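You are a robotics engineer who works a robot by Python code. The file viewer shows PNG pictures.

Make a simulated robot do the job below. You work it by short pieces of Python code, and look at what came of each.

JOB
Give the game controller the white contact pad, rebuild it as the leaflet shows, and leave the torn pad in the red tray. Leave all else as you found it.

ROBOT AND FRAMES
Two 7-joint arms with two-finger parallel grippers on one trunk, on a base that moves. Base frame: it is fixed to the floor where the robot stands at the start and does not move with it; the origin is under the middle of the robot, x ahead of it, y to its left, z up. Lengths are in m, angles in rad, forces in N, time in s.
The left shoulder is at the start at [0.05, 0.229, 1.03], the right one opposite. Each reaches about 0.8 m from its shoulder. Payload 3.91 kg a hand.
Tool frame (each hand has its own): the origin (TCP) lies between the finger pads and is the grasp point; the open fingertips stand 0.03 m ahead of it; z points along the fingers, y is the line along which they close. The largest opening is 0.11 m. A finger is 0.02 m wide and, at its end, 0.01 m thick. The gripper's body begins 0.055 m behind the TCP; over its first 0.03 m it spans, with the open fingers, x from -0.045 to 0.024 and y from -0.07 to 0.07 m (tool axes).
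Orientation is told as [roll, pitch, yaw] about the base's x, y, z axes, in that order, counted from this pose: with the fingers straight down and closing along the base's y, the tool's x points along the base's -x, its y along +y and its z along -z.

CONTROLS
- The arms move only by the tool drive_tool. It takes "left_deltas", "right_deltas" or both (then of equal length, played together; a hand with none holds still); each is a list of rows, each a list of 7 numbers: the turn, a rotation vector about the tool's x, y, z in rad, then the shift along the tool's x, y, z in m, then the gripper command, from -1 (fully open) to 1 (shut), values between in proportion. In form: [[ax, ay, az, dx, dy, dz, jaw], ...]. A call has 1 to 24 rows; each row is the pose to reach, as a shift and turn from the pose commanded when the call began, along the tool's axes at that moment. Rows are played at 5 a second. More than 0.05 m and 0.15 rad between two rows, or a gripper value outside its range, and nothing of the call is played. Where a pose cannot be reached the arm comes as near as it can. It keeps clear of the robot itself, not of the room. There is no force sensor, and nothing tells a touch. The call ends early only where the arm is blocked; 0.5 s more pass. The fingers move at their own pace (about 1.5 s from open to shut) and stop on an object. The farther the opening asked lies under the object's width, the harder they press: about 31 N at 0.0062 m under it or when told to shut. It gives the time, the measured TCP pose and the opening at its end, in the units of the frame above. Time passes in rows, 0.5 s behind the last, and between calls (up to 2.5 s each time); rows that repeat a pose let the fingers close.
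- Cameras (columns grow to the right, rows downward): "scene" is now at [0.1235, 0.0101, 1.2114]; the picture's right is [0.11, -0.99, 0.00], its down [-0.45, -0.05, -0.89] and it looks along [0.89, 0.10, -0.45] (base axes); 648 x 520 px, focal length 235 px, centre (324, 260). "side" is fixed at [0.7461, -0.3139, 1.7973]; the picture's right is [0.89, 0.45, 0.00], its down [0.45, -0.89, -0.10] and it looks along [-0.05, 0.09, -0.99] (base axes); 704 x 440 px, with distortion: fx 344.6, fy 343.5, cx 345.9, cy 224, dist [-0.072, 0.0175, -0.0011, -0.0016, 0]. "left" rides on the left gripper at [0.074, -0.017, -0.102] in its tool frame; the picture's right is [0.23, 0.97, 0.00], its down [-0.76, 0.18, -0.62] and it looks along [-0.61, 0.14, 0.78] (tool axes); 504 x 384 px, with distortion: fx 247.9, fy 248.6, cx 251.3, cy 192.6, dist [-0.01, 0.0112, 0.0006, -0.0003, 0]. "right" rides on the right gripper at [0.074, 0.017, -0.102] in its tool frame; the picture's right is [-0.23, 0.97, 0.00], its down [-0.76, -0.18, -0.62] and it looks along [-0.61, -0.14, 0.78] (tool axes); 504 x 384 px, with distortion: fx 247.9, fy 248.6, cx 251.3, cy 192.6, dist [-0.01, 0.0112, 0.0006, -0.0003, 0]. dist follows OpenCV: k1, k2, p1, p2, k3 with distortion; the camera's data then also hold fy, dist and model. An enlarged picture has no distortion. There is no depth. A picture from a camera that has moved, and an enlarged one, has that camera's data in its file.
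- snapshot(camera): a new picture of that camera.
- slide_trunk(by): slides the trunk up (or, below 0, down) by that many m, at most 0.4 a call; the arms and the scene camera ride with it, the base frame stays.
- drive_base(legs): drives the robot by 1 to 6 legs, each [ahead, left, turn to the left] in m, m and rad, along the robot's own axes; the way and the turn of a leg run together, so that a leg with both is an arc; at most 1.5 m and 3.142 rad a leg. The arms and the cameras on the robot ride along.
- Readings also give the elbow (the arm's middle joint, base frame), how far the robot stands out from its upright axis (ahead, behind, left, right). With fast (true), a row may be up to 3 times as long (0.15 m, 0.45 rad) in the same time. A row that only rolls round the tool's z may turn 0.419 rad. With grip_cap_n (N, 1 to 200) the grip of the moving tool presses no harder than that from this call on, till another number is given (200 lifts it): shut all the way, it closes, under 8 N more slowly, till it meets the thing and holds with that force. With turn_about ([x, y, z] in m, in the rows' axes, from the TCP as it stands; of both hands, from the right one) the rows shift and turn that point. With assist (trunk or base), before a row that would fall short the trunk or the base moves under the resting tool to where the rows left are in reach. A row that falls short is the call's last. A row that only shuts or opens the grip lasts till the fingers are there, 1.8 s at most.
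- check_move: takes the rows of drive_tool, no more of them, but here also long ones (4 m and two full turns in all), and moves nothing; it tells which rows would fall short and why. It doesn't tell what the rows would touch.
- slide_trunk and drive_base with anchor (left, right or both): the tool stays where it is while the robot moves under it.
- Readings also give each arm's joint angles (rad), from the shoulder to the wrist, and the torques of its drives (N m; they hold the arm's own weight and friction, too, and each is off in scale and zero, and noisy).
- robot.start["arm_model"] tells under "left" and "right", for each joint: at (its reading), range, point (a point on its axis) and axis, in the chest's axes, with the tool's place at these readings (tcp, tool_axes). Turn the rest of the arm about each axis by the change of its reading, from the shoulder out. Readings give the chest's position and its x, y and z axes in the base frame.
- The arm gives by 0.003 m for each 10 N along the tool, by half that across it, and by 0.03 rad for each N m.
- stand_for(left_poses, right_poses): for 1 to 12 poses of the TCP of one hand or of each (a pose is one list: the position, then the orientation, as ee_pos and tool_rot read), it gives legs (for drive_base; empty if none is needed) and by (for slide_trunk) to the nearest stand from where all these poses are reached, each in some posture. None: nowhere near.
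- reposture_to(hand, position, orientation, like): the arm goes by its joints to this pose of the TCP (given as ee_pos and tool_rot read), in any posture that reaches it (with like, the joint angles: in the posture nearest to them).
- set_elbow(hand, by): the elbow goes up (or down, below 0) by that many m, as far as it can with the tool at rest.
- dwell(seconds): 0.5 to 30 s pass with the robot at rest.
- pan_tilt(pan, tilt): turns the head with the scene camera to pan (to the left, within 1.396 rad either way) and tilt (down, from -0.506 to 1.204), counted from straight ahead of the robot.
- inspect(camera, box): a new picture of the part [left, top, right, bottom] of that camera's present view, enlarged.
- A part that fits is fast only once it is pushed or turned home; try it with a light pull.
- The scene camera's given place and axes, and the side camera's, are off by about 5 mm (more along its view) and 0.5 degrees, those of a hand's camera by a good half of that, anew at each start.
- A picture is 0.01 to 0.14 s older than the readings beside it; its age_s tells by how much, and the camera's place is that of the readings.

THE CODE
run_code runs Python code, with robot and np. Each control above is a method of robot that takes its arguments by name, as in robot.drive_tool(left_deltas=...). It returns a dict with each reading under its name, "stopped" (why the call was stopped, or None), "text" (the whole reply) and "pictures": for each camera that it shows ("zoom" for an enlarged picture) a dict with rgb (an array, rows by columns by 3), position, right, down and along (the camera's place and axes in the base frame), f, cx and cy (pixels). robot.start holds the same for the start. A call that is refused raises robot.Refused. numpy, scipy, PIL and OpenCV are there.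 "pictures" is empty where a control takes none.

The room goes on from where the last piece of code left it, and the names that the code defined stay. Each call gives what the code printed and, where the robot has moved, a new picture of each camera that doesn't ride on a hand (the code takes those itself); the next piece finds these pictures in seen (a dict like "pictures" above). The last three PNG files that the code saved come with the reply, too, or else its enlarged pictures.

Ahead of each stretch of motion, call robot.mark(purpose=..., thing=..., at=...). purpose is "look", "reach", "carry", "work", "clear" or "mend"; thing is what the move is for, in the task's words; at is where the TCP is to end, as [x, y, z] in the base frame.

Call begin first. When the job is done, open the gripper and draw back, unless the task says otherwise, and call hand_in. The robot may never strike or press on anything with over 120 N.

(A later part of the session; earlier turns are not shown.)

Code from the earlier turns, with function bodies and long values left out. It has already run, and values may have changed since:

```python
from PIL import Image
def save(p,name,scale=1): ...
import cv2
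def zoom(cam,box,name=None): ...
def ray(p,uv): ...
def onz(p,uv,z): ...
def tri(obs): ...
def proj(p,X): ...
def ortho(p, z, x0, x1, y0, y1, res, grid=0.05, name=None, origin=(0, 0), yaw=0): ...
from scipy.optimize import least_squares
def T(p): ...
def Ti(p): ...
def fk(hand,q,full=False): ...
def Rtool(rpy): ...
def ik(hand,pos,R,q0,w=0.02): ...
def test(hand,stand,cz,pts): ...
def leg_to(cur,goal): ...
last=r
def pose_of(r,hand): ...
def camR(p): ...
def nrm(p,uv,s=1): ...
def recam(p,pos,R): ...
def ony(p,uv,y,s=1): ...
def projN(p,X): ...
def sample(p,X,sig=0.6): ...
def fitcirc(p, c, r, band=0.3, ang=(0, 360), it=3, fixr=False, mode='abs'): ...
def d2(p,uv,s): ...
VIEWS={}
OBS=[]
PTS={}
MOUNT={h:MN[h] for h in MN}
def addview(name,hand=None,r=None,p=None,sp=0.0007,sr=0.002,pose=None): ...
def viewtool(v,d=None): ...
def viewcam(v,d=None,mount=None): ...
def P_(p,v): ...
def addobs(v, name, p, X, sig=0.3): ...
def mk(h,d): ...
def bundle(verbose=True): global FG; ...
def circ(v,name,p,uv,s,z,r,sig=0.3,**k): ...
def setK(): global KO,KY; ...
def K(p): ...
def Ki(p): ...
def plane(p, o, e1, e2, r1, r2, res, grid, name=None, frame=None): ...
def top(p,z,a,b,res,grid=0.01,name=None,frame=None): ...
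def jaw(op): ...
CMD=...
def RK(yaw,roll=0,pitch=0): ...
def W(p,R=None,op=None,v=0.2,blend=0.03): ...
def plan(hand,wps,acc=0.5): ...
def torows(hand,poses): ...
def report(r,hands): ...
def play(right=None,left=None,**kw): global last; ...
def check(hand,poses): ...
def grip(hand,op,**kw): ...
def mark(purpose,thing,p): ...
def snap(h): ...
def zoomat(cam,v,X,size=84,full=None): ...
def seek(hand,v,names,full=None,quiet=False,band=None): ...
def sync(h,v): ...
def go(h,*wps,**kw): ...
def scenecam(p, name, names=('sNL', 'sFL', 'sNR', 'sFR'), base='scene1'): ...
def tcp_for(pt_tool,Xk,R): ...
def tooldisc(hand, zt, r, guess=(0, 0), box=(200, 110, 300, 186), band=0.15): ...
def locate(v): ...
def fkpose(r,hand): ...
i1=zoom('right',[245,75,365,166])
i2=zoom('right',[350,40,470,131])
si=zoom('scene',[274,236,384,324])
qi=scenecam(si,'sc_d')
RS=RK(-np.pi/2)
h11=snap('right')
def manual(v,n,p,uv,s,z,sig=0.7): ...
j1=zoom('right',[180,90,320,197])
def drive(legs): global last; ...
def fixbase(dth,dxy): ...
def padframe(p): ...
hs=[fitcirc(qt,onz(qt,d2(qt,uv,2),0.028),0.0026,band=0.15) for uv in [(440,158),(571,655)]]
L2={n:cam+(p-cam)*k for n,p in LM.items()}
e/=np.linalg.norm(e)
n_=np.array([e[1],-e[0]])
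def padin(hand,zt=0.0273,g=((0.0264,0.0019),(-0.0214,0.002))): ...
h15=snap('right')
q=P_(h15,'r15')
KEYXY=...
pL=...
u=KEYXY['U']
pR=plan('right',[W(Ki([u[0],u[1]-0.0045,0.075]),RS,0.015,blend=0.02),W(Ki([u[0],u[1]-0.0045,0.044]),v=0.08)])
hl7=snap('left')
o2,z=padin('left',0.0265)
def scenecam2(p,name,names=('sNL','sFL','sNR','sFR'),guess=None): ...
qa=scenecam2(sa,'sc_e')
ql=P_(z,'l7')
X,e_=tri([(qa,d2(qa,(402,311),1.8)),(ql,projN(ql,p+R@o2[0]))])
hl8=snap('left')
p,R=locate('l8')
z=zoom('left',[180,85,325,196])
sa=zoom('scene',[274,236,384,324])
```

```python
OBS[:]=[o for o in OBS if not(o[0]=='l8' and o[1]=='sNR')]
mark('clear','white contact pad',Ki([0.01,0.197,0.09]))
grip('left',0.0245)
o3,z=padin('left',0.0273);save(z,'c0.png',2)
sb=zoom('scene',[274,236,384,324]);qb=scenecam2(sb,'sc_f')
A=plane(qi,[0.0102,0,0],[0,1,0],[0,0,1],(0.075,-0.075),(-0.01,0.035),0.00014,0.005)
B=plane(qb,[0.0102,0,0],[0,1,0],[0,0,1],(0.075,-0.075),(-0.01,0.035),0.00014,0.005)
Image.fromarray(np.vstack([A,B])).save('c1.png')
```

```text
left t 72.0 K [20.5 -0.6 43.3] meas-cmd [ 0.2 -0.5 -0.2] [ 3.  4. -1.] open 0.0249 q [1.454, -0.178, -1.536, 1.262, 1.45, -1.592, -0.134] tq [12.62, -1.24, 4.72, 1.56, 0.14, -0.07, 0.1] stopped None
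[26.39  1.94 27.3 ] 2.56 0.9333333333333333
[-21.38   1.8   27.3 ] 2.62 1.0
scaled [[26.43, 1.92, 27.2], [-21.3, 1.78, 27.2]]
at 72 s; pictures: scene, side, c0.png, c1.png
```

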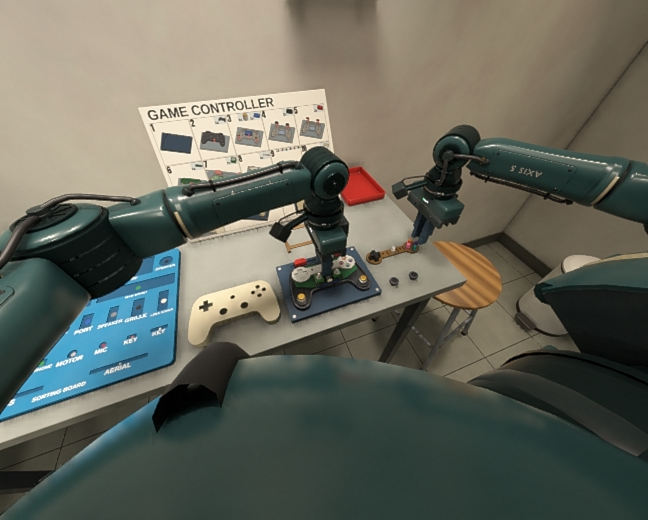

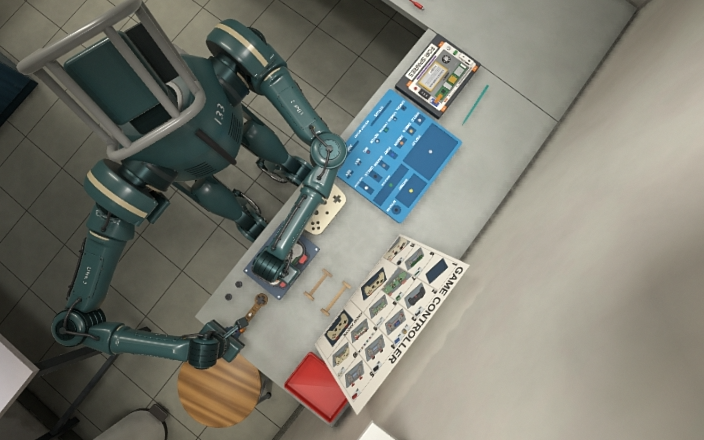

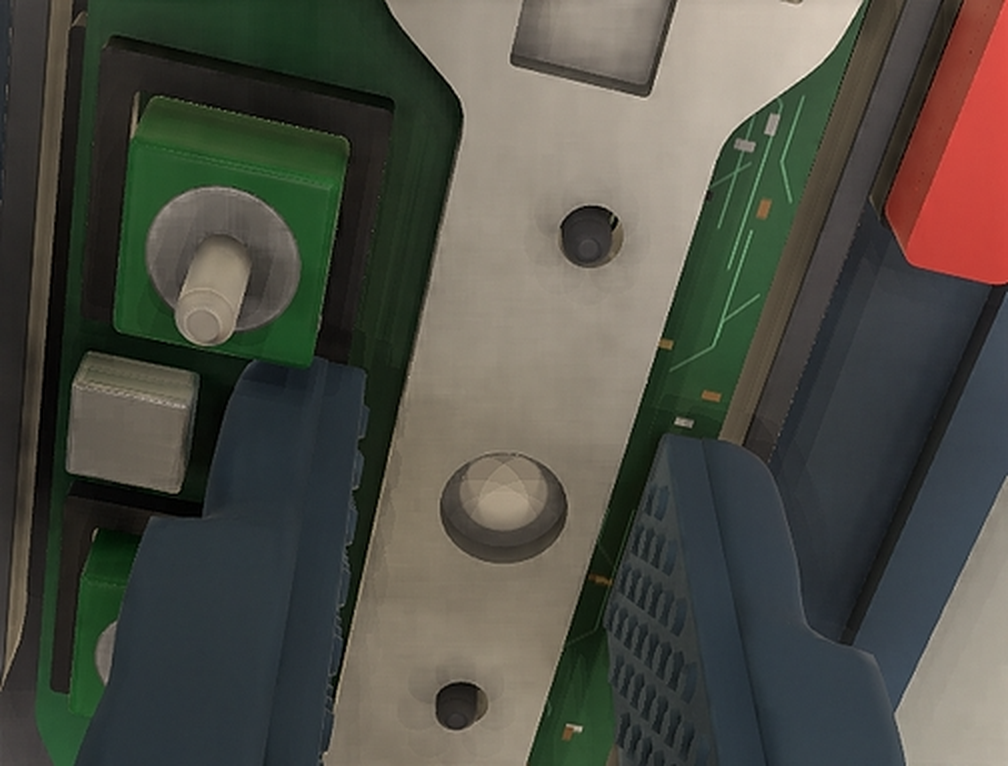

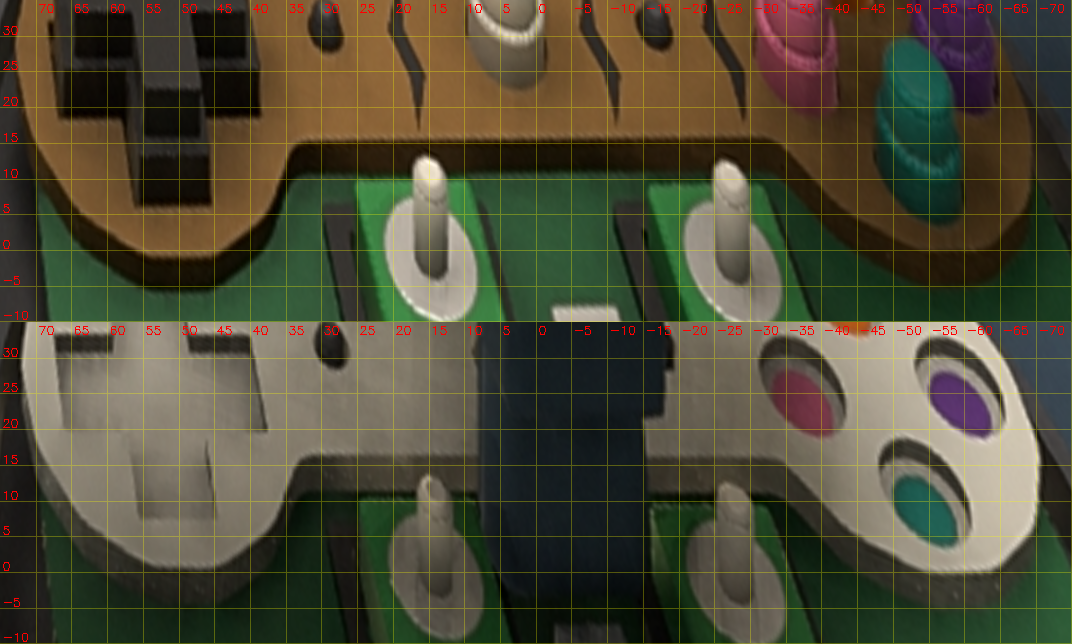

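```python
addview('r16','right',last);h16=snap('right');save(h16,'c0.png',2)
k1=zoom('right',[200,80,320,171]);save(k1,'c1.png',2)
top(P_(k1,'r16'),0.0045,(0.005,0.05),(-0.265,-0.205),0.00007,0.005,'c2.png');print(K(viewtool('r16')[0]))
```

```text
[ 0.0256 -0.2493  0.0419]
at 72 s; pictures: c0.png, c1.png, c2.png
```

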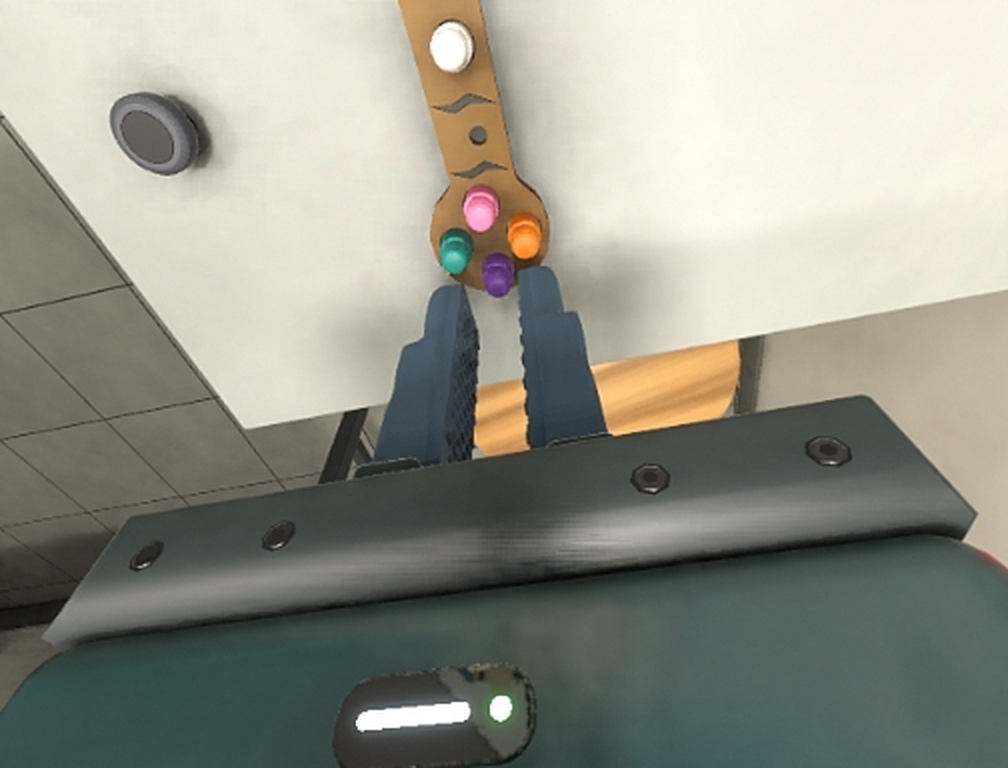

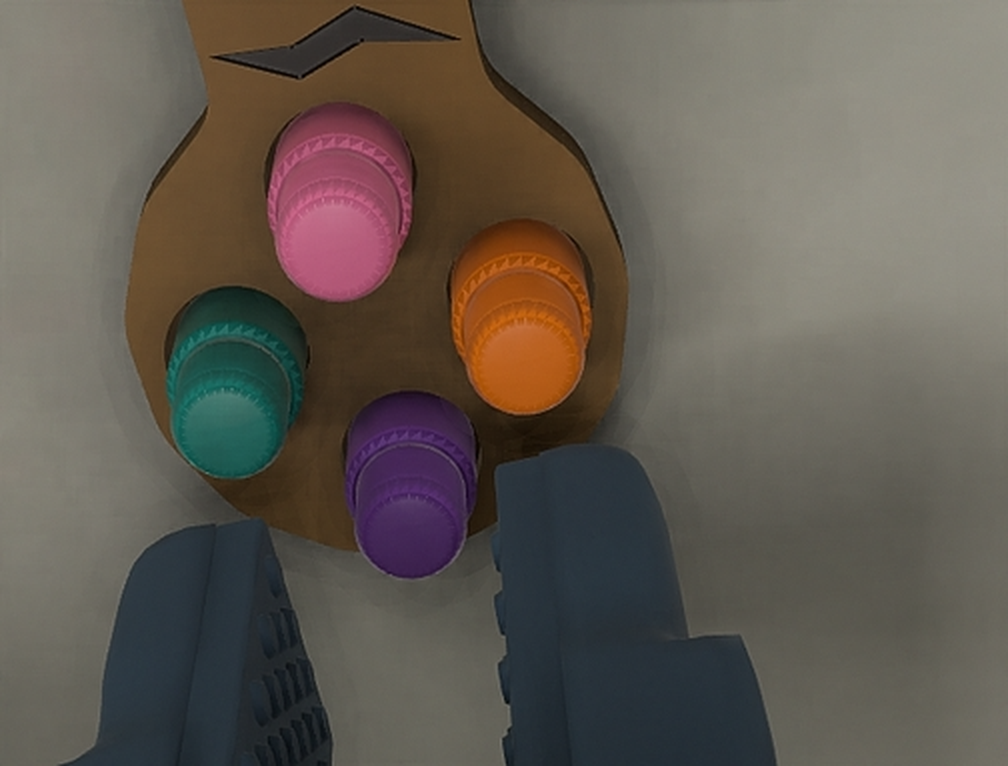

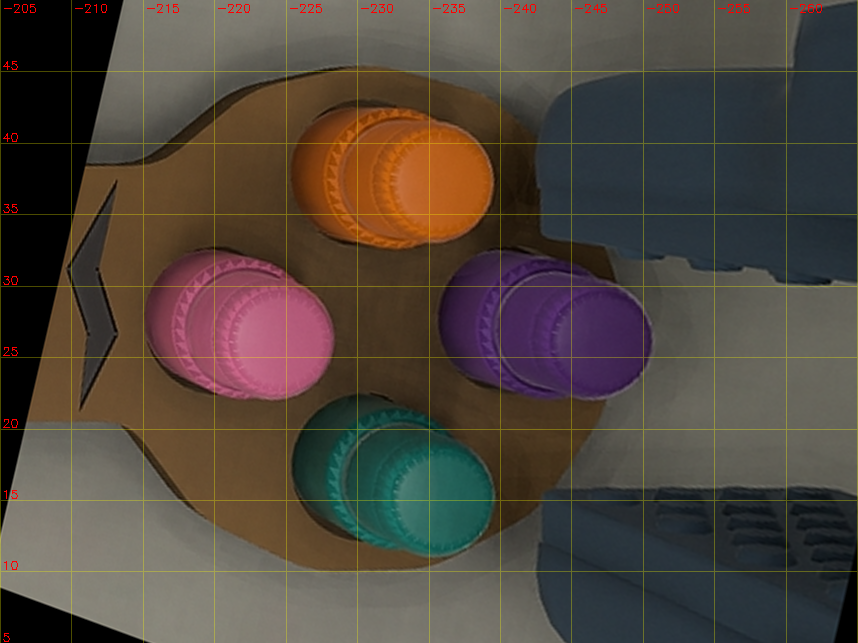

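```python
# pad model (a,b in m; level 0 = the pad's top), from the white pad
mid=(L2['hL']+L2['hR'])[:2]/2
PM={n:np.array([(p[:2]-mid)@n_+0.0218,(p[:2]-mid)@e+0.0023,0]) for n,p in L2.items()}
PM['T']=np.array([PM['P'][0]+PM['U'][0]-PM['O'][0],PM['O'][1],0])
def tearcent(p,c,ax,ay):
    res=0.00005;s=np.arange(-0.0045,0.0045,res);t=np.arange(-0.0097,0.0097,res);S,Tt=np.meshgrid(s,t)
    X=c+S[...,None]*ay+Tt[...,None]*ax;I=sample(p,X,0.4);br=(I[...,0]-I[...,2])/(I.sum(-1)+1)
    m=(br<0.5*np.percentile(br,70)).astype(np.uint8)
    nn,lab,st,ce=cv2.connectedComponentsWithStats(m);best=None
    for k in range(1,nn):
        A=st[k,4]*res*res*1e6
        if 10<A<32 and st[k,3]*res>0.012 and (best is None or abs(A-20)<abs(best[0]-20)):best=(A,k)
    if best is None: return None,0
    return X[lab==best[1]].mean(0),best[0]
ea,eb=Ki([1,0,0])-KO,Ki([0,1,0])-KO
q=P_(i1,'r10');tA,A1=tearcent(q,Ki([0.02,-0.013,0.0157]),ea,eb);tB,A2=tearcent(q,Ki([0.02,-0.031,0.0157]),ea,eb);tC,A3=tearcent(P_(i2,'r10'),Ki([0.02,0.015,0.0157]),ea,eb)
print(K(tA)*1000,K(tB)*1000,K(tC)*1000,A1,A2,A3)
qt=recam(j1,*MOUNT['right']);tC2,A=tearcent(qt,np.array([0.0145,0,0.028]),np.array([0,1.,0]),np.array([1.,0,0]));print('tear C in hand',tC2*1000,A,'holes',hs[0][0]*1000,hs[1][0]*1000)
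d=K(tC)-np.array([tC2[1]-(hs[0][0][1]+hs[1][0][1])/2+0.0218,tC2[0]-(hs[0][0][0]+hs[1][0][0])/2+0.0023,0.0157]);print('offset',d*1000)
for n,t in (('tA',tA),('tB',tB),('tC',tC)): PM[n]=(K(t)-d)*[1,1,0]
for n in PM: print(n,PM[n]*1000)
k2=zoom('right',[190,25,300,109]);q=P_(k2,'r16')
for n in ('tA','tB'):
    c,A=tearcent(q,Ki([0.0287,PM[n][1]-0.1835,-0.009]),ea,eb);print(n,K(c)*1000,A)
save(k2,'c0.png',2)
```

```text
[ 19.8192 -12.7624  15.7   ] [ 19.9673 -30.7257  15.7   ] [19.6506 15.1682 15.7   ] 21.4525 21.060000000000002 21.757500000000004
tear C in hand [15.292  -0.2659 28.    ] 22.035 holes [26.3647  1.9067 28.    ] [-21.3623   1.9517  28.    ]
offset [0.0457 0.0774 0.    ]
hL [21.8    26.1635  0.    ]
hR [ 21.8    -21.5635   0.    ]
W [20.838   0.3312  0.    ]
P [ 17.8256 -40.1213   0.    ]
U [ 17.8435 -62.5375   0.    ]
O [ 29.076  -51.3067   0.    ]
T [  6.5931 -51.3067   0.    ]
tA [ 19.7736 -12.8397   0.    ]
tB [ 19.9216 -30.8031   0.    ]
tC [19.6049 15.0908  0.    ]
tA [  27.8852 -196.9347   -9.    ] 23.2725
tB [  27.9051 -214.8959   -9.    ] 22.825000000000003
at 72 s; pictures: c0.png
```

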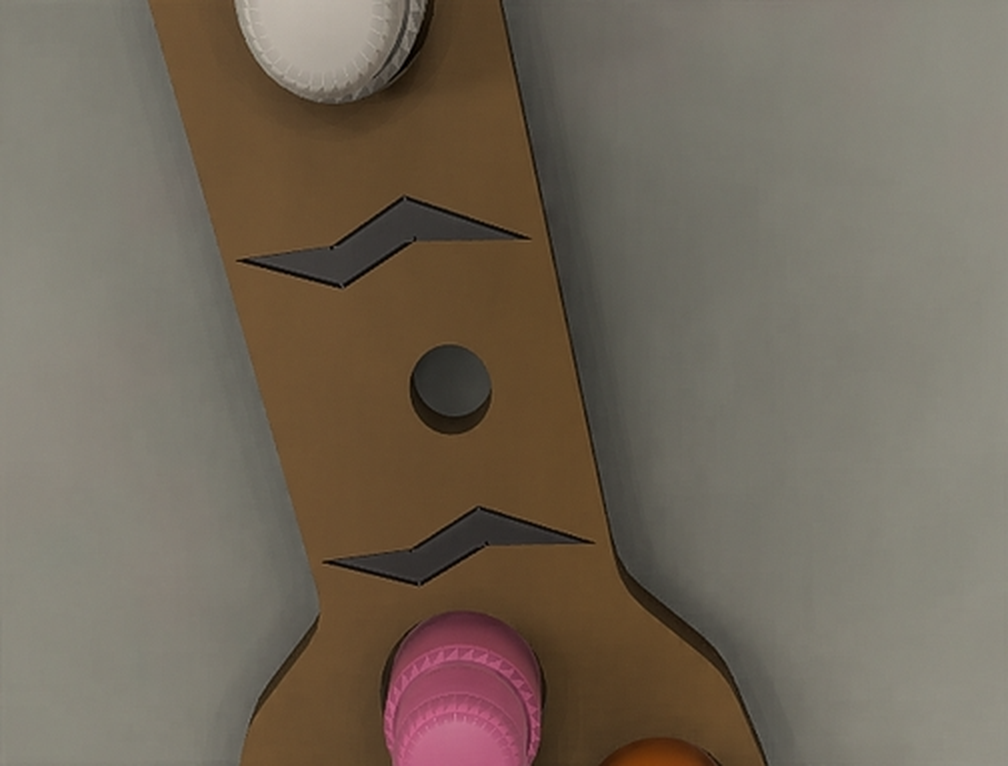

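```python
OP=np.array([0.0080,-0.1841,-0.0079,0.0])   # torn pad's pose in K: a,b,z of top,yaw
NP=np.array([0.0004,0.0,0.0158,0.0])        # white pad's pose
def padpt(pose,m):
    c,s=np.cos(pose[3]),np.sin(pose[3]);m=np.asarray(m,float);return Ki([pose[0]+c*m[0]-s*m[1],pose[1]+s*m[0]+c*m[1],pose[2]+m[2]])
def bestcirc(q,X,r,band,span=0.001,**k):
    best=None
    for dx,dy in [(0,0)]+[(span*np.cos(a),span*np.sin(a)) for a in np.arange(6)*np.pi/3]+[(2*span*np.cos(a),2*span*np.sin(a)) for a in np.arange(8)*np.pi/4]:
        o=fitcirc(q,X+[dx,dy,0],r,band=band,**k);sc=o[3]-abs(o[1]-r)/0.001
        if best is None or sc>best[0]:best=(sc,o)
        if sc>0.88:break
    return best[1]
def fitpad(hand,v,pose0,names,full=None,sz=0.001):
    full=full or snap(hand);cam=viewcam(v)[0];ob=[]
    for n in names:
        X=padpt(pose0,PM[n]);uv=projN(P_(full,v),X)
        if not(12<uv[0]<492 and 12<uv[1]<250): continue
        q=P_(zoomat(hand,v,X,full=full),v)
        if n[0]=='t':
            c,A=tearcent(q,X,ea,eb);ok=c is not None and 20<A<25.5;info=A
            if c is not None:
                c2,A=tearcent(q,c,ea,eb);c=c2 if c2 is not None else c;ok=20<A<25.5;info=A
        else:
            r=0.00257 if n[0]=='h' else 0.0056
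            c,rr,med,inl=bestcirc(q,X,r,0.3 if n[0]=='h' else 0.12);ok=inl>0.6 and abs(rr-r)<0.00015;info=(round(rr*1000,2),round(inl,2))
        if ok: ob.append((n,c))
        else: print('  skip',n,info)
    def f(x):
        o=[(x-pose0)/[0.003,0.003,sz,0.01]]
        for n,c in ob:
            X=padpt(x,PM[n]);Y=cam+(c-cam)*(X[2]-cam[2])/(c[2]-cam[2]);o.append((Y-X)[:2]/0.00005)
        return np.concatenate(o)
    s=least_squares(f,pose0,x_scale=1e-3);print(v,'pad',np.round(s.x*1000,2),[n for n,c in ob],'res mm',np.round(s.fun[4:]*0.05,2))
    return s.x,dict(ob)
def keyarc(q,X,r=0.00415):
    dd=X-q['position'];a0=np.degrees(np.arctan2(dd[1],dd[0]))
    o=bestcirc(q,X,r,0.2,span=0.0006,ang=(a0-85,a0+85),fixr=True);return o[0],o[3]
KH=0.0116
pose,_=fitpad('right','r16',OP+[0,0,-0.001,0],['tA','tB','hR'],h16)
q=P_(k1,'r16')
for n in 'PUOT':
    X=padpt(pose,PM[n]+[0,0,KH]);c,inl=keyarc(q,X);print(n,np.round((K(c)-K(X))*1000,2),inl)
    if n=='U':cU=K(c)
```

```text
r16 pad [   8.26 -184.02   -8.98   -6.03] ['tA', 'tB', 'hR'] res mm [-0.06  0.04 -0.05  0.07  0.11 -0.11]
P [ 0.18 -0.66  0.  ] 1.0
U [ 0.27 -0.7   0.  ] 0.9888888888888889
O [ 0.18 -0.74  0.  ] 1.0
T [ 0.18 -0.83  0.  ] 0.8111111111111111
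at 72 s; pictures: 276_zoom.png, 277_zoom.png, 278_zoom.png
```

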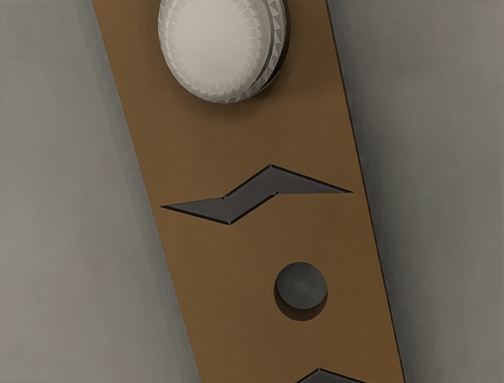

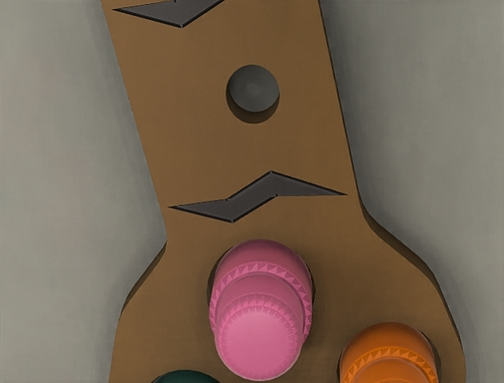

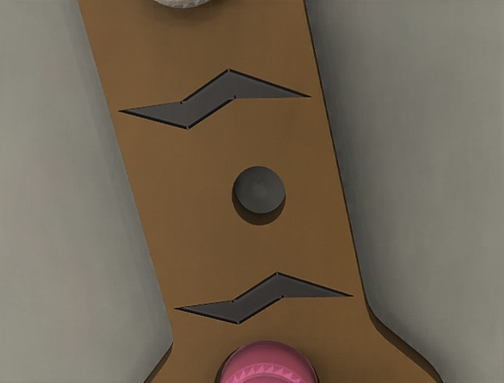

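```python
for n in 'PO':
    X=padpt(pose,PM[n]);dd=q['position']-X;a0=np.degrees(np.arctan2(dd[1],dd[0]))
    o=fitcirc(q,X,0.0056,band=0.1,ang=(a0-95,a0+95));print('rim',n,np.round((K(o[0])-K(X))*1000,2),o[1],o[3])
    X=padpt(pose,PM[n]+[0,-0.0007,KH]);o=fitcirc(q,X,0.00415,band=0.12,ang=(a0+180-88,a0+180+88));print('top r',o[1],o[3])
for zz in (0.0265,0.0275,0.0285):
    for n,xy in [('W',(0.021,0.0003)),('P',(0.018,-0.0403)),('T',(0.0068,-0.0517))]:
        o=[]
        for p_,v in ((i1,'r10'),(h11,'r11'),(si,'sc_d')):
            c,inl=keyarc(P_(p_,v),Ki([*xy,zz]));o.append(np.round(np.r_[K(c)[:2]*1000,inl],2))
        print(zz,n,*o)
Image.fromarray(np.zeros((8,8,3),np.uint8)).save('c0.png')
```

```text
rim P [0.51 0.3  0.  ] 0.005176855547602201 0.8555555555555555
top r 0.0043363329087625045 1.0
rim O [0.51 0.13 0.  ] 0.005400631385314736 0.7
top r 0.004313021686754697 1.0
0.0265 W [21.94  0.93  1.  ] [20.62 -0.1   0.78] [22.38  0.04  0.99]
0.0265 P [ 19.19 -40.2    1.  ] [ 17.47 -41.04   0.87] [ 19.38 -40.74   0.91]
0.0265 T [  7.88 -51.61   0.97] [  6.56 -52.35   0.7 ] [  8.47 -52.51   0.9 ]
0.0275 W [21.43  0.58  1.  ] [20.72  0.45  0.71] [21.83  0.15  0.89]
0.0275 P [ 18.69 -40.3    1.  ] [ 17.8  -40.53   0.61] [ 18.61 -40.39   0.9 ]
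0.0275 T [  7.45 -51.65   0.98] [  6.71 -52.07   0.61] [  7.7  -52.06   0.89]
0.0285 W [20.92  0.24  1.  ] [20.95  0.91  0.86] [21.03  0.45  0.89]
0.0285 P [ 18.19 -40.4    1.  ] [ 17.96 -39.66   0.58] [ 18.09 -40.12   0.76]
0.0285 T [  7.03 -51.7    0.99] [  7.14 -51.29   0.62] [  6.93 -51.64   0.89]
at 72 s; pictures: c0.png
```

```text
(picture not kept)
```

```python
KH=0.0121;KR=0.0043
PM['P']=np.array([0.0179,-0.04037,0]);PM['U']=np.array([0.0179,-0.06295,0]);PM['O']=np.array([0.0292,-0.05166,0]);PM['T']=np.array([0.0066,-0.05166,0])
def keyarc(q,X,r=KR):
    dd=X-q['position'];a0=np.degrees(np.arctan2(dd[1],dd[0]))
    o=bestcirc(q,X,r,0.15,span=0.0006,ang=(a0-85,a0+85),fixr=True);return o[0],o[3]
for n in 'PUOT':
    X=padpt(pose,PM[n]+[0,0,KH]);c,inl=keyarc(q,X);print(n,np.round((K(c)-K(X))*1000,2),inl)
    if n=='U':cU=K(c)
# work in the frame where the torn pad's top is at OP[2]
dz=OP[2]-pose[2];OP[[0,1,3]]=pose[[0,1,3]];VIEWS['r16']['d'][2]+=dz;sync('right','r16')
tg=Ki([cU[0],cU[1]-0.005,OP[2]+0.0379])
cl=K(CMD['left']['p'])
pL=plan('left',[W(Ki([cl[0],cl[1],0.085]),v=0.08,blend=0.015),W(Ki([0.0093,0.197,0.09]),op=0.082)])
mark('reach','purple key',tg)
play(left=pL,right=plan('right',[W(tg,v=0.03)]))
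addview('r17','right',last);k1=zoom('right',[200,90,320,181]);save(k1,'c0.png',2)
pose,_=fitpad('right','r17',OP,['tA','tB','hR']);tp=K(viewtool('r17')[0]);q=P_(k1,'r17')
for n in 'UOT':
    c,inl=keyarc(q,padpt(pose,PM[n]+[0,0,KH]));print(n,'rel. to TCP',np.round((K(c)-tp)*1000,2),inl)
print('TCP over pad',tp[2]-pose[2])
```

```text
P [ 0.23 -0.05  0.  ] 1.0
U [0.33 0.16 0.  ] 0.9444444444444444
O [0.1  0.03 0.  ] 1.0
T [ 0.23 -0.19  0.  ] 0.8333333333333334
sync [-0.74 -0.45 -1.02] [-0.2 -1.   4.3]
right t 74.8 K [  24.2 -252.1   29.6] meas-cmd [-1.9 -0.2 -0.4] [0. 1. 4.] open 0.0154 q [1.276, 1.314, -1.381, 1.845, -1.667, 1.501, -1.049] tq [7.4, 2.07, 5.71, 1.24, -0.12, -0.16, -0.16] stopped None
left t 74.8 K [ 10.  194.2  90.8] meas-cmd [ 0.7 -2.8  0.8] [ 5.  0. -1.] open 0.0818 q [1.492, 0.457, -1.44, 1.897, 1.536, -1.691, -0.136] tq [13.42, -0.74, 5.72, 0.91, 0.15, -0.07, 0.11] stopped None
r17 pad [   7.5  -184.48   -8.33   -6.44] ['tA', 'tB', 'hR'] res mm [-0.07  0.03 -0.04  0.07  0.11 -0.1 ]
U rel. to TCP [  1.17   4.68 -25.83] 0.9111111111111111
O rel. to TCP [ 12.25  15.99 -25.83] 1.0
T rel. to TCP [ -9.95  15.95 -25.83] 0.8666666666666667
TCP over pad 0.03793245574233896
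at 75 s; pictures: scene, side, c0.png
```

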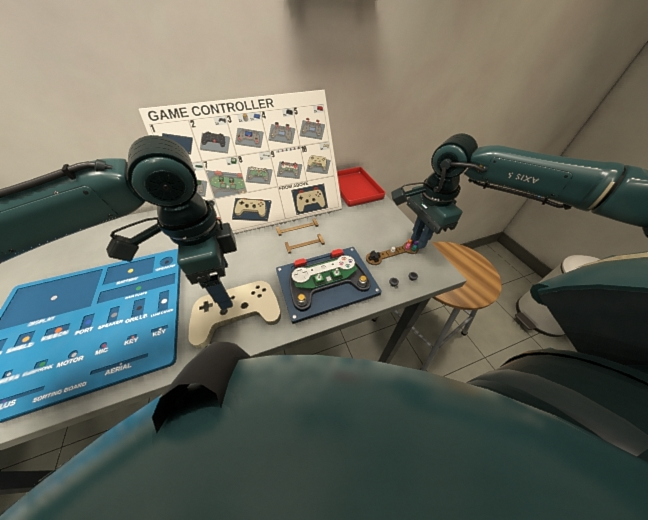

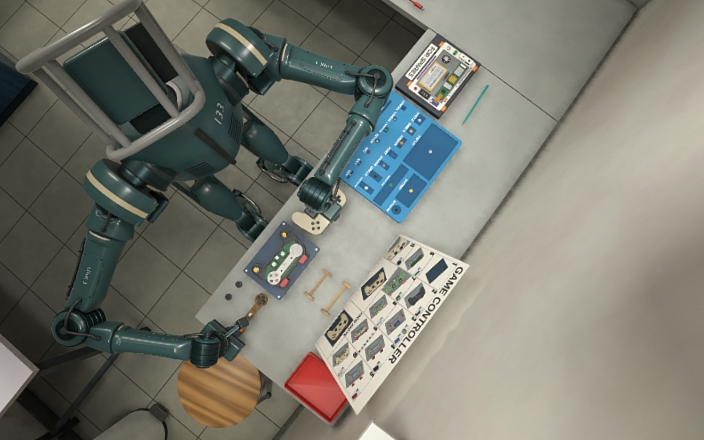

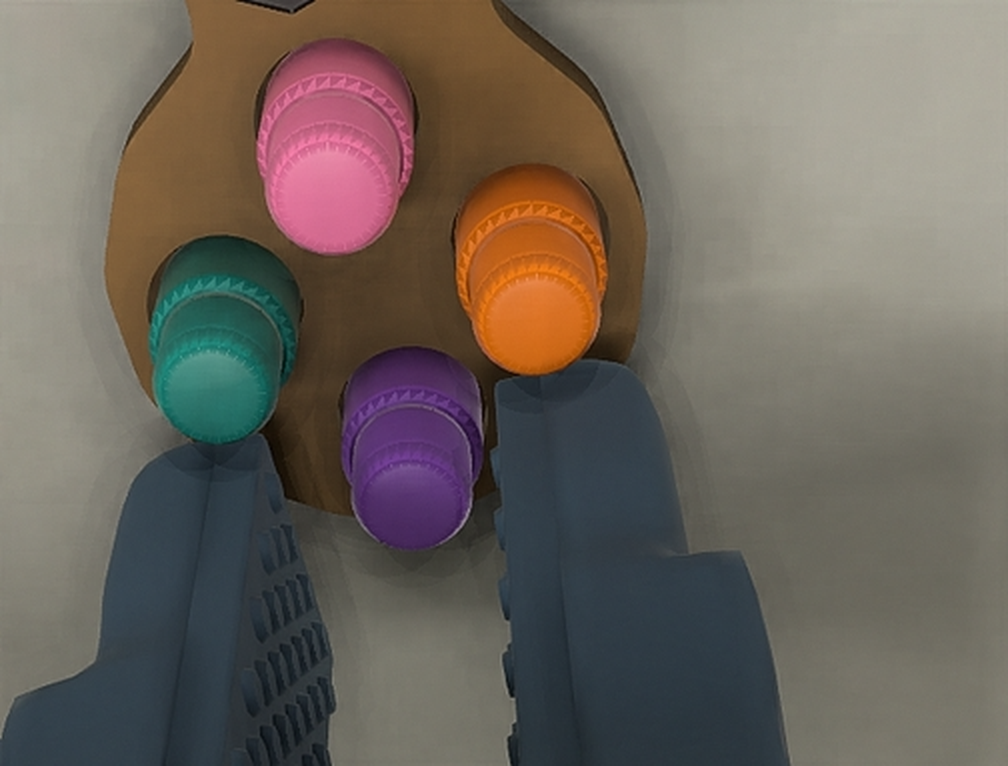

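```python
def keyinhand(zt,guess,box=(205,105,305,181)):
    z=zoom('right',list(box));q=recam(z,*MOUNT['right']);c,inl=keyarc(q,np.array([guess[0],guess[1],zt]));print('key in hand',np.round(c*1000,2),round(inl,2));return c,z
def closeon(dk,cap=10):
    c=CMD['right'];p=c['p']+Ki([dk[0],dk[1],0])-KO
    play(right=[(p,c['R'],c['op']-0.001),(p,c['R'],0.0),(p,c['R'],0.0),(p,c['R'],0.0)],grip_cap_n=cap)
closeon((0.0015,0))
addview('r18','right',last);pose,_=fitpad('right','r18',OP,['tA','tB','hR']);zt=K(viewtool('r18')[0])[2]-pose[2]-KH
kin,z=keyinhand(zt,(0.0047,0));save(z,'c0.png',2)
c=K(CMD['right']['p'])
mark('carry','purple key',padpt(NP,PM['U']+[0,-0.0047,0.0379]))
go('right',W(Ki([c[0],c[1],c[2]+0.010]),v=0.025,blend=0))
kin,z=keyinhand(zt,kin);save(z,'c1.png',2)
```

```text
right t 76.3 K [  27.1 -252.5   30.2] meas-cmd [-0.5 -0.6  0.2] [1. 2. 2.] open 0.0074 q [1.278, 1.306, -1.377, 1.834, -1.667, 1.504, -1.051] tq [7.32, 2.66, 5.66, 0.77, -0.08, -0.16, -0.2] stopped None
r18 pad [   8.   -185.13   -8.68   -4.09] ['tA', 'tB', 'hR'] res mm [-0.07  0.02 -0.03  0.08  0.11 -0.1 ]
key in hand [ 4.43 -0.   26.78] 0.84
right t 77.3 K [  27.8 -251.5   40.5] meas-cmd [0.1 0.4 0.5] [ 1. -0.  2.] open 0.0074 q [1.293, 1.309, -1.363, 1.84, -1.655, 1.531, -1.049] tq [8.16, 2.26, 5.57, 1.12, -0.06, -0.11, -0.16] stopped None
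key in hand [ 4.38  0.06 26.78] 0.81
at 77 s; pictures: scene, side, c0.png, c1.png
```

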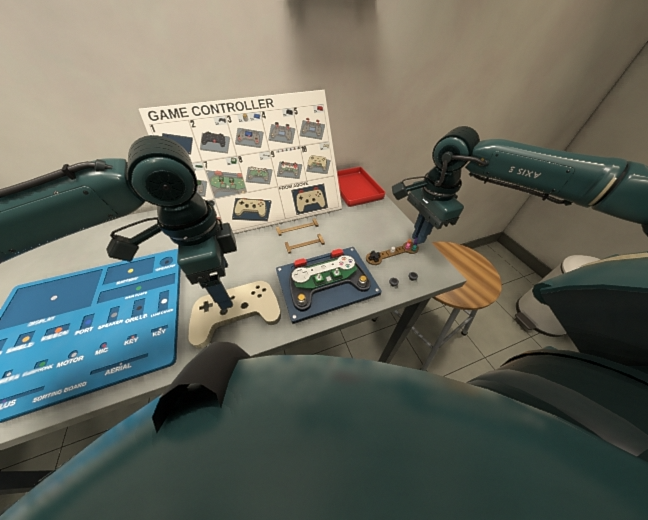

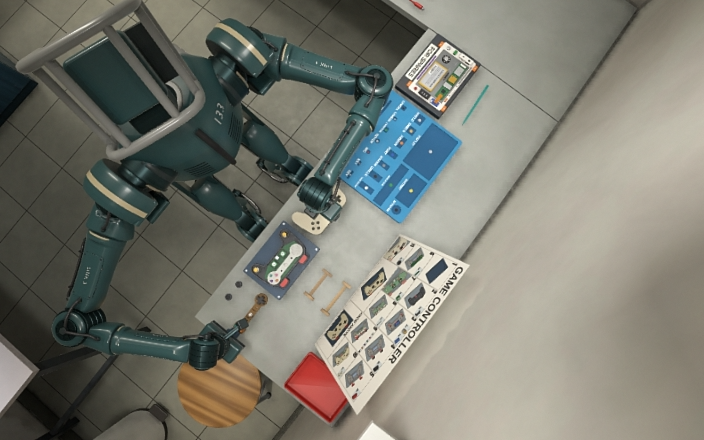

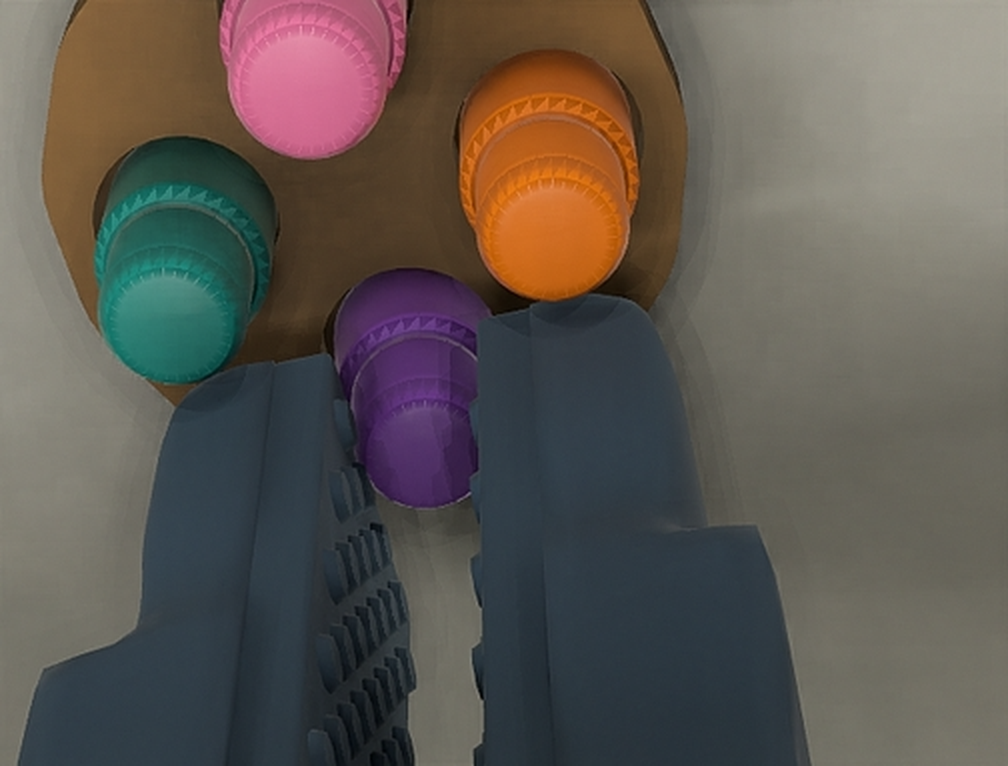

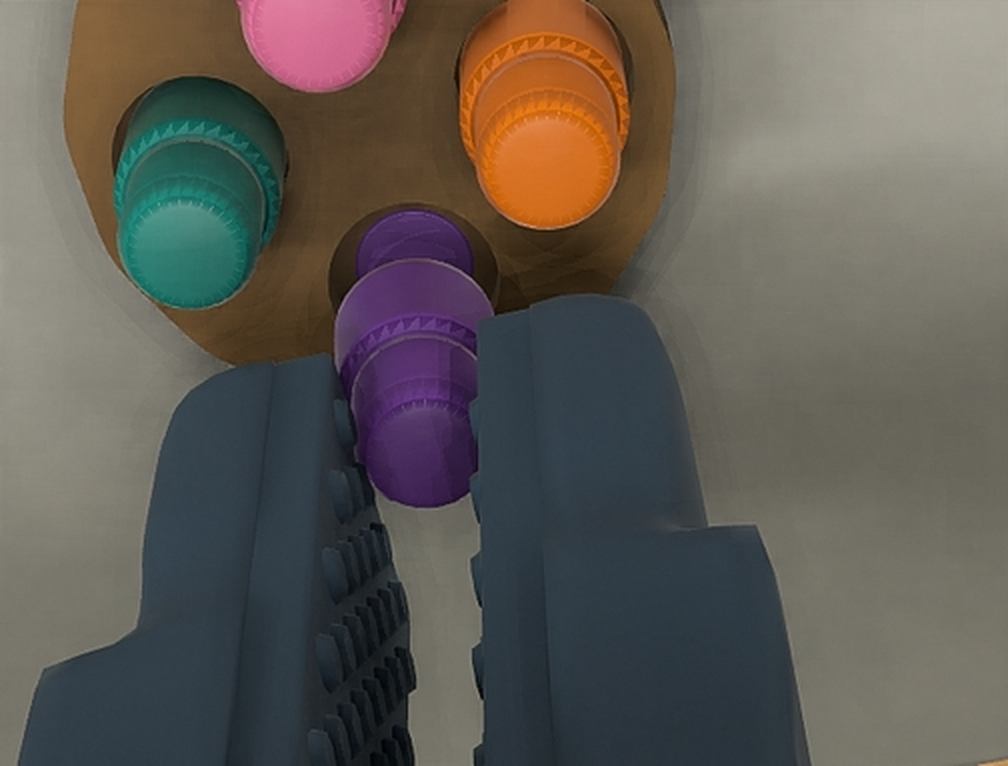

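```python
kin=np.array([0.0045,0.00005,0.0266])
KB=0.0150   # from the key's top arc to its foot
def over(name,kin,R,h):  # TCP that puts the key's foot h above the white pad's top, over its pocket
    return padpt(NP,PM[name]+[0,0,h])-R@(kin+[0,0,KB])
c=K(CMD['right']['p']);t=over('U',kin,RS,0.003);tk=K(t)
go('right',W(Ki([c[0],c[1],0.08]),v=0.12,blend=0.03),W(Ki([tk[0],tk[1],0.088]),blend=0.014),W(t+[0,0,0.008],v=0.08,blend=0),W(t,v=0.04))
def aim(v,name,kin,names):
    addview(v,'right',last);full=snap('right');pose,ob=fitpad('right',v,NP,names,full)
    p,R=viewtool(v);foot=p+R@(kin+[0,0,KB]);err=K(foot)-K(padpt(pose,PM[name]))
    print('foot rel. to pocket (a,b,height)',np.round(err*1000,2));return err,pose
err,pose=aim('r19','U',kin,['W','P','O','T'])
kin2,z=keyinhand(kin[2],kin);save(z,'c0.png',2)
save(zoom('scene',[274,226,384,314]),'c1.png',1.8)
```

```text
right t 79.7 K [ 17.7 -68.3  59.5] meas-cmd [-0.5 -0.9 -0.9] [1. 2. 2.] open 0.0074 q [1.379, 0.916, -1.386, 2.025, -1.66, 1.653, -0.48] tq [9.42, 1.3, 4.86, 0.99, -0.07, -0.16, -0.22] stopped None
r19 pad [-0.07 -2.12 14.83 -5.99] ['W', 'P', 'O', 'T'] res mm [ 0.01 -0.01 -0.01  0.01  0.    0.02 -0.01 -0.02]
foot rel. to pocket (a,b,height) [0.22 1.39 3.08]
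key in hand [ 4.43 -0.02 26.6 ] 0.74
at 80 s; pictures: scene, side, c0.png, c1.png
```

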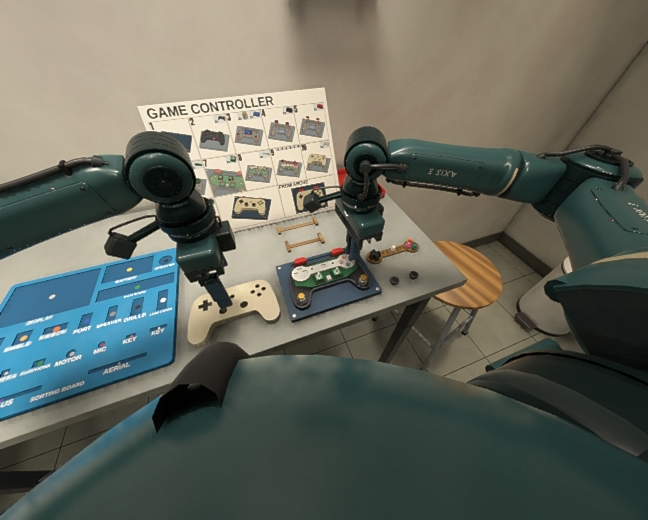

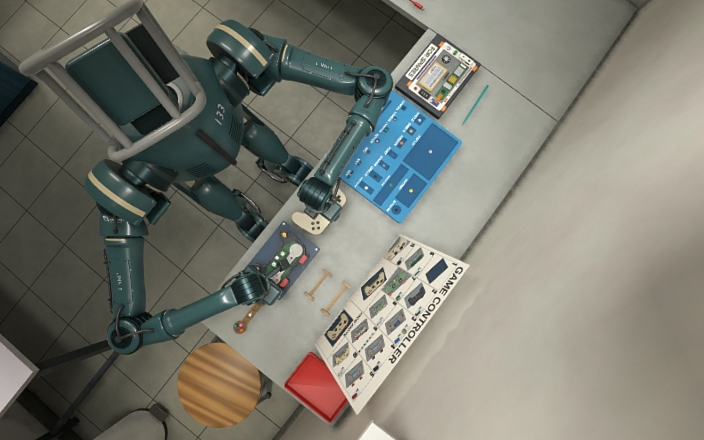

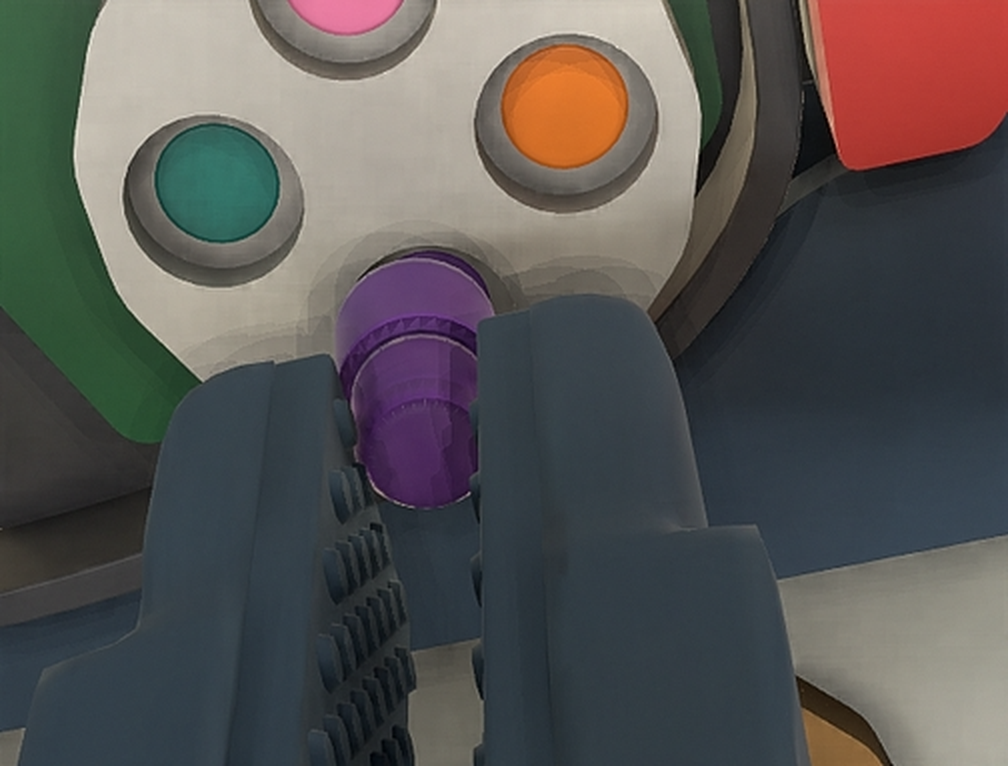

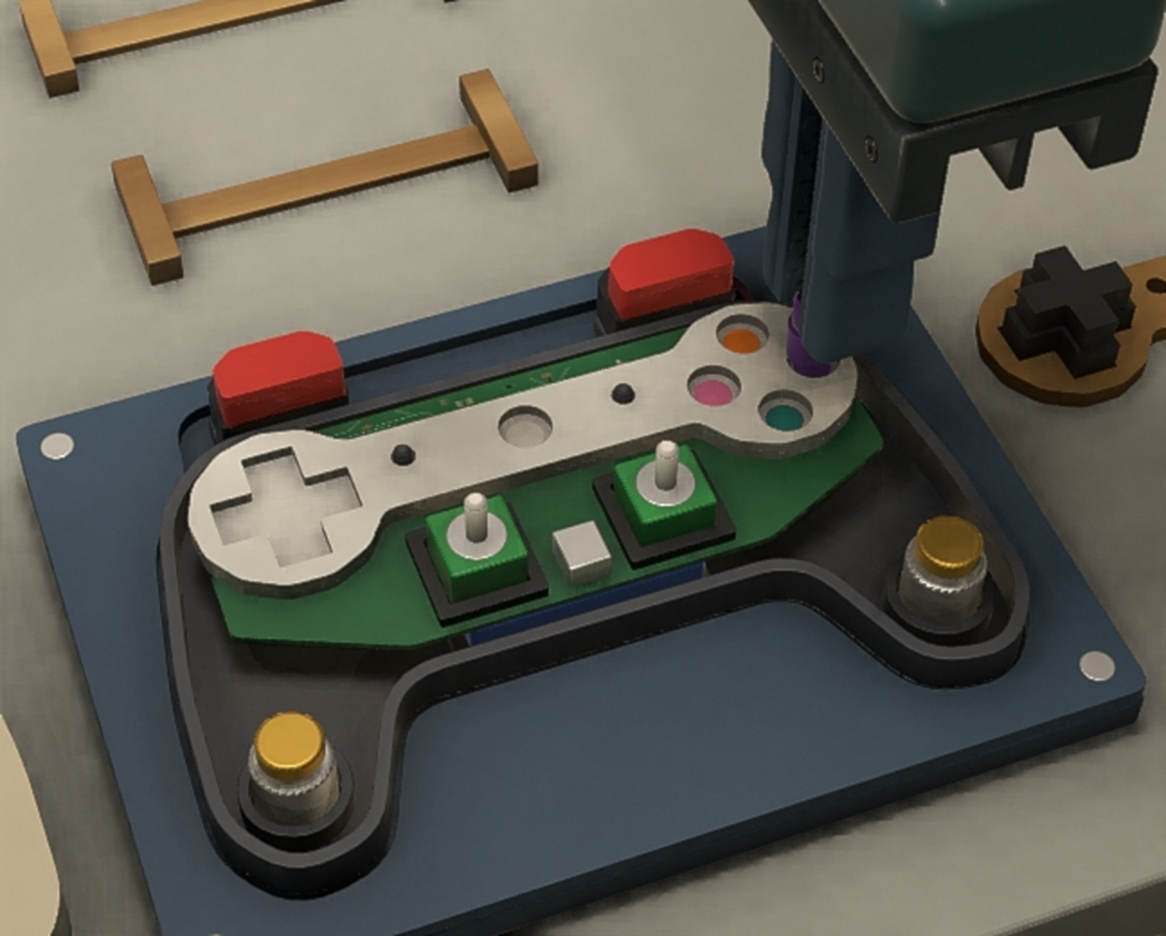

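```python
sa=zoom('scene',[274,226,384,314]);qa=scenecam2(sa,'sc_g')
for n in 'WPTO':
    c,rr,med,inl=fitcirc(qa,padpt(NP,PM[n]),0.0056,band=0.15);print(n,np.round((K(c)-K(padpt(NP,PM[n])))*1000,2),round(rr*1000,2),inl)
# foot's near arc in the scene camera
dd=qa['position']-padpt(NP,PM['U']);a0=np.degrees(np.arctan2(dd[1],dd[0]))
for h in (0.003,0.0036):
    o=bestcirc(qa,padpt(NP,PM['U']+[0,0.001,h]),0.0051,0.15,span=0.0005,ang=(a0-85,a0+35),fixr=True);print(np.round((K(o[0])-K(padpt(NP,PM['U'])))*1000,2),o[3])
def nudge(d,v=0.012):
    go('right',W(CMD['right']['p']+Ki(d)-KO,v=v))
nudge([-0.0002,-0.0016,-0.0021])
err,pose=aim('r20','U',kin,['W','P','O','T'])
kin2,z=keyinhand(kin[2],kin);save(z,'c0.png',2)
```

```text
W [ 0.09 -0.95  0.  ] 4.65 0.45555555555555555
P [ 0.27 -0.92  0.  ] 5.51 0.8888888888888888
T [ 0.32 -0.78  0.  ] 5.53 0.8444444444444444
O [-0.28 -0.99  0.  ] 5.5 0.9
[-2.25  1.05  3.  ] 0.9
[-3.01  1.18  3.6 ] 0.8333333333333334
right t 80.4 K [ 18.1 -68.7  58.9] meas-cmd [0.  0.4 0.6] [1. 2. 2.] open 0.0074 q [1.377, 0.922, -1.386, 2.026, -1.662, 1.649, -0.483] tq [9.17, 1.21, 5.07, 1.4, -0.15, -0.21, -0.2] stopped None
r20 pad [ 0.68 -0.96 15.45 -5.71] ['W', 'P', 'O', 'T'] res mm [ 0.01 -0.01 -0.01  0.01  0.    0.02 -0.01 -0.02]
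foot rel. to pocket (a,b,height) [-0.18 -0.12  1.86]
key in hand [ 4.47 -0.06 26.6 ] 0.78
at 80 s; pictures: scene, side, c0.png
```

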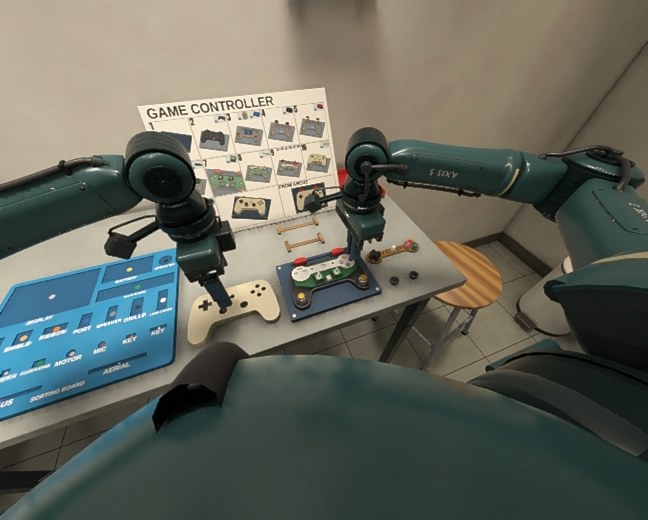

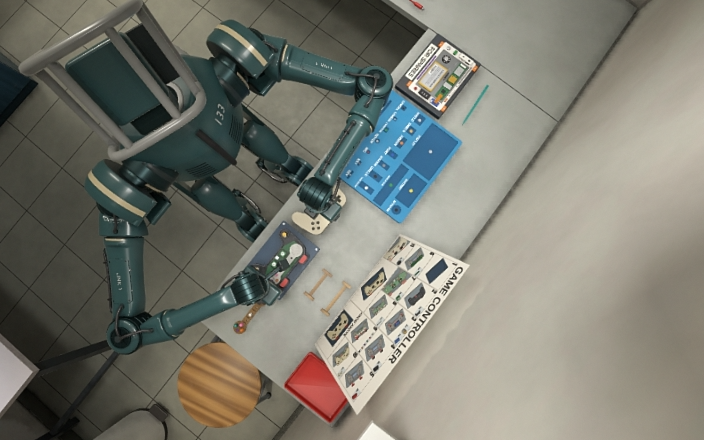

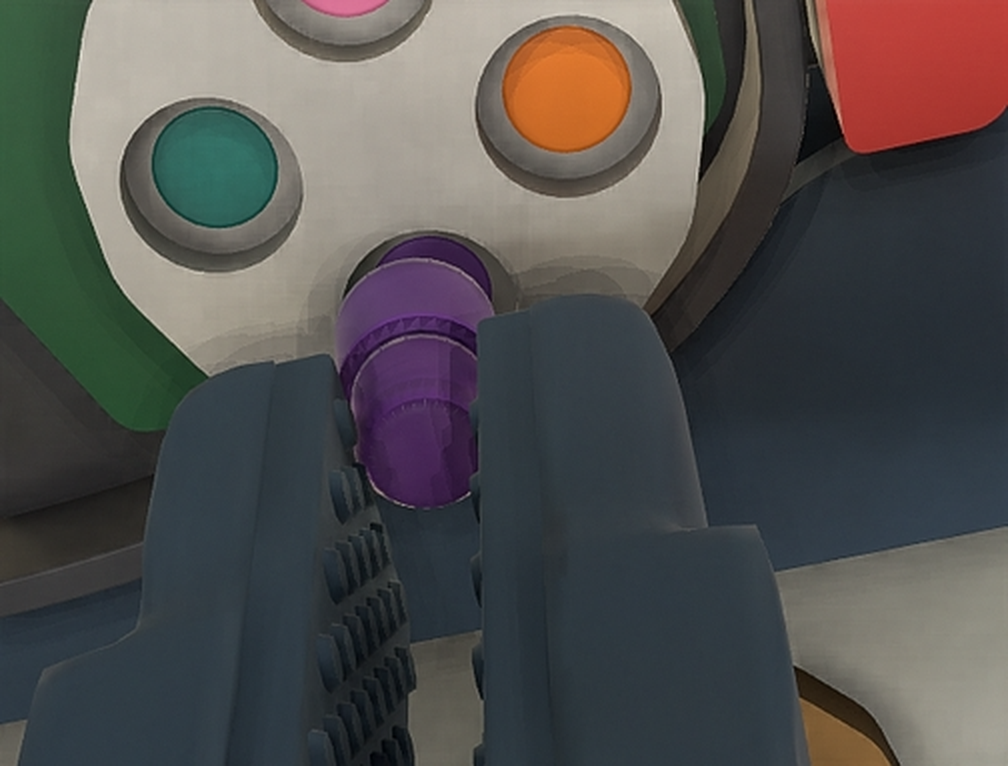

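```python
NP[:]=[0.0005,-0.0009,0.0158,-0.005]
nudge([0.0001,0.0,-0.0052],0.01)
err,pose=aim('r21','U',kin,['W','P','O','T'])
kin2,z=keyinhand(kin[2],kin);save(z,'c0.png',2)
```

```text
right t 81.1 K [ 17.9 -69.   55.1] meas-cmd [-0.2  0.1  2. ] [ 1. -0.  2.] open 0.0074 q [1.368, 0.92, -1.391, 2.021, -1.672, 1.641, -0.487] tq [7.94, 0.8, 4.14, 1.33, -0.19, -0.43, -0.15] stopped None
r21 pad [-0.35 -1.19 15.75 -3.84] ['W', 'P', 'O', 'T'] res mm [ 0.01  0.   -0.01 -0.01 -0.    0.02  0.   -0.01]
foot rel. to pocket (a,b,height) [ 0.68 -0.25 -2.24]
key in hand [ 4.39 -0.   26.6 ] 0.8
at 81 s; pictures: scene, side, c0.png
```

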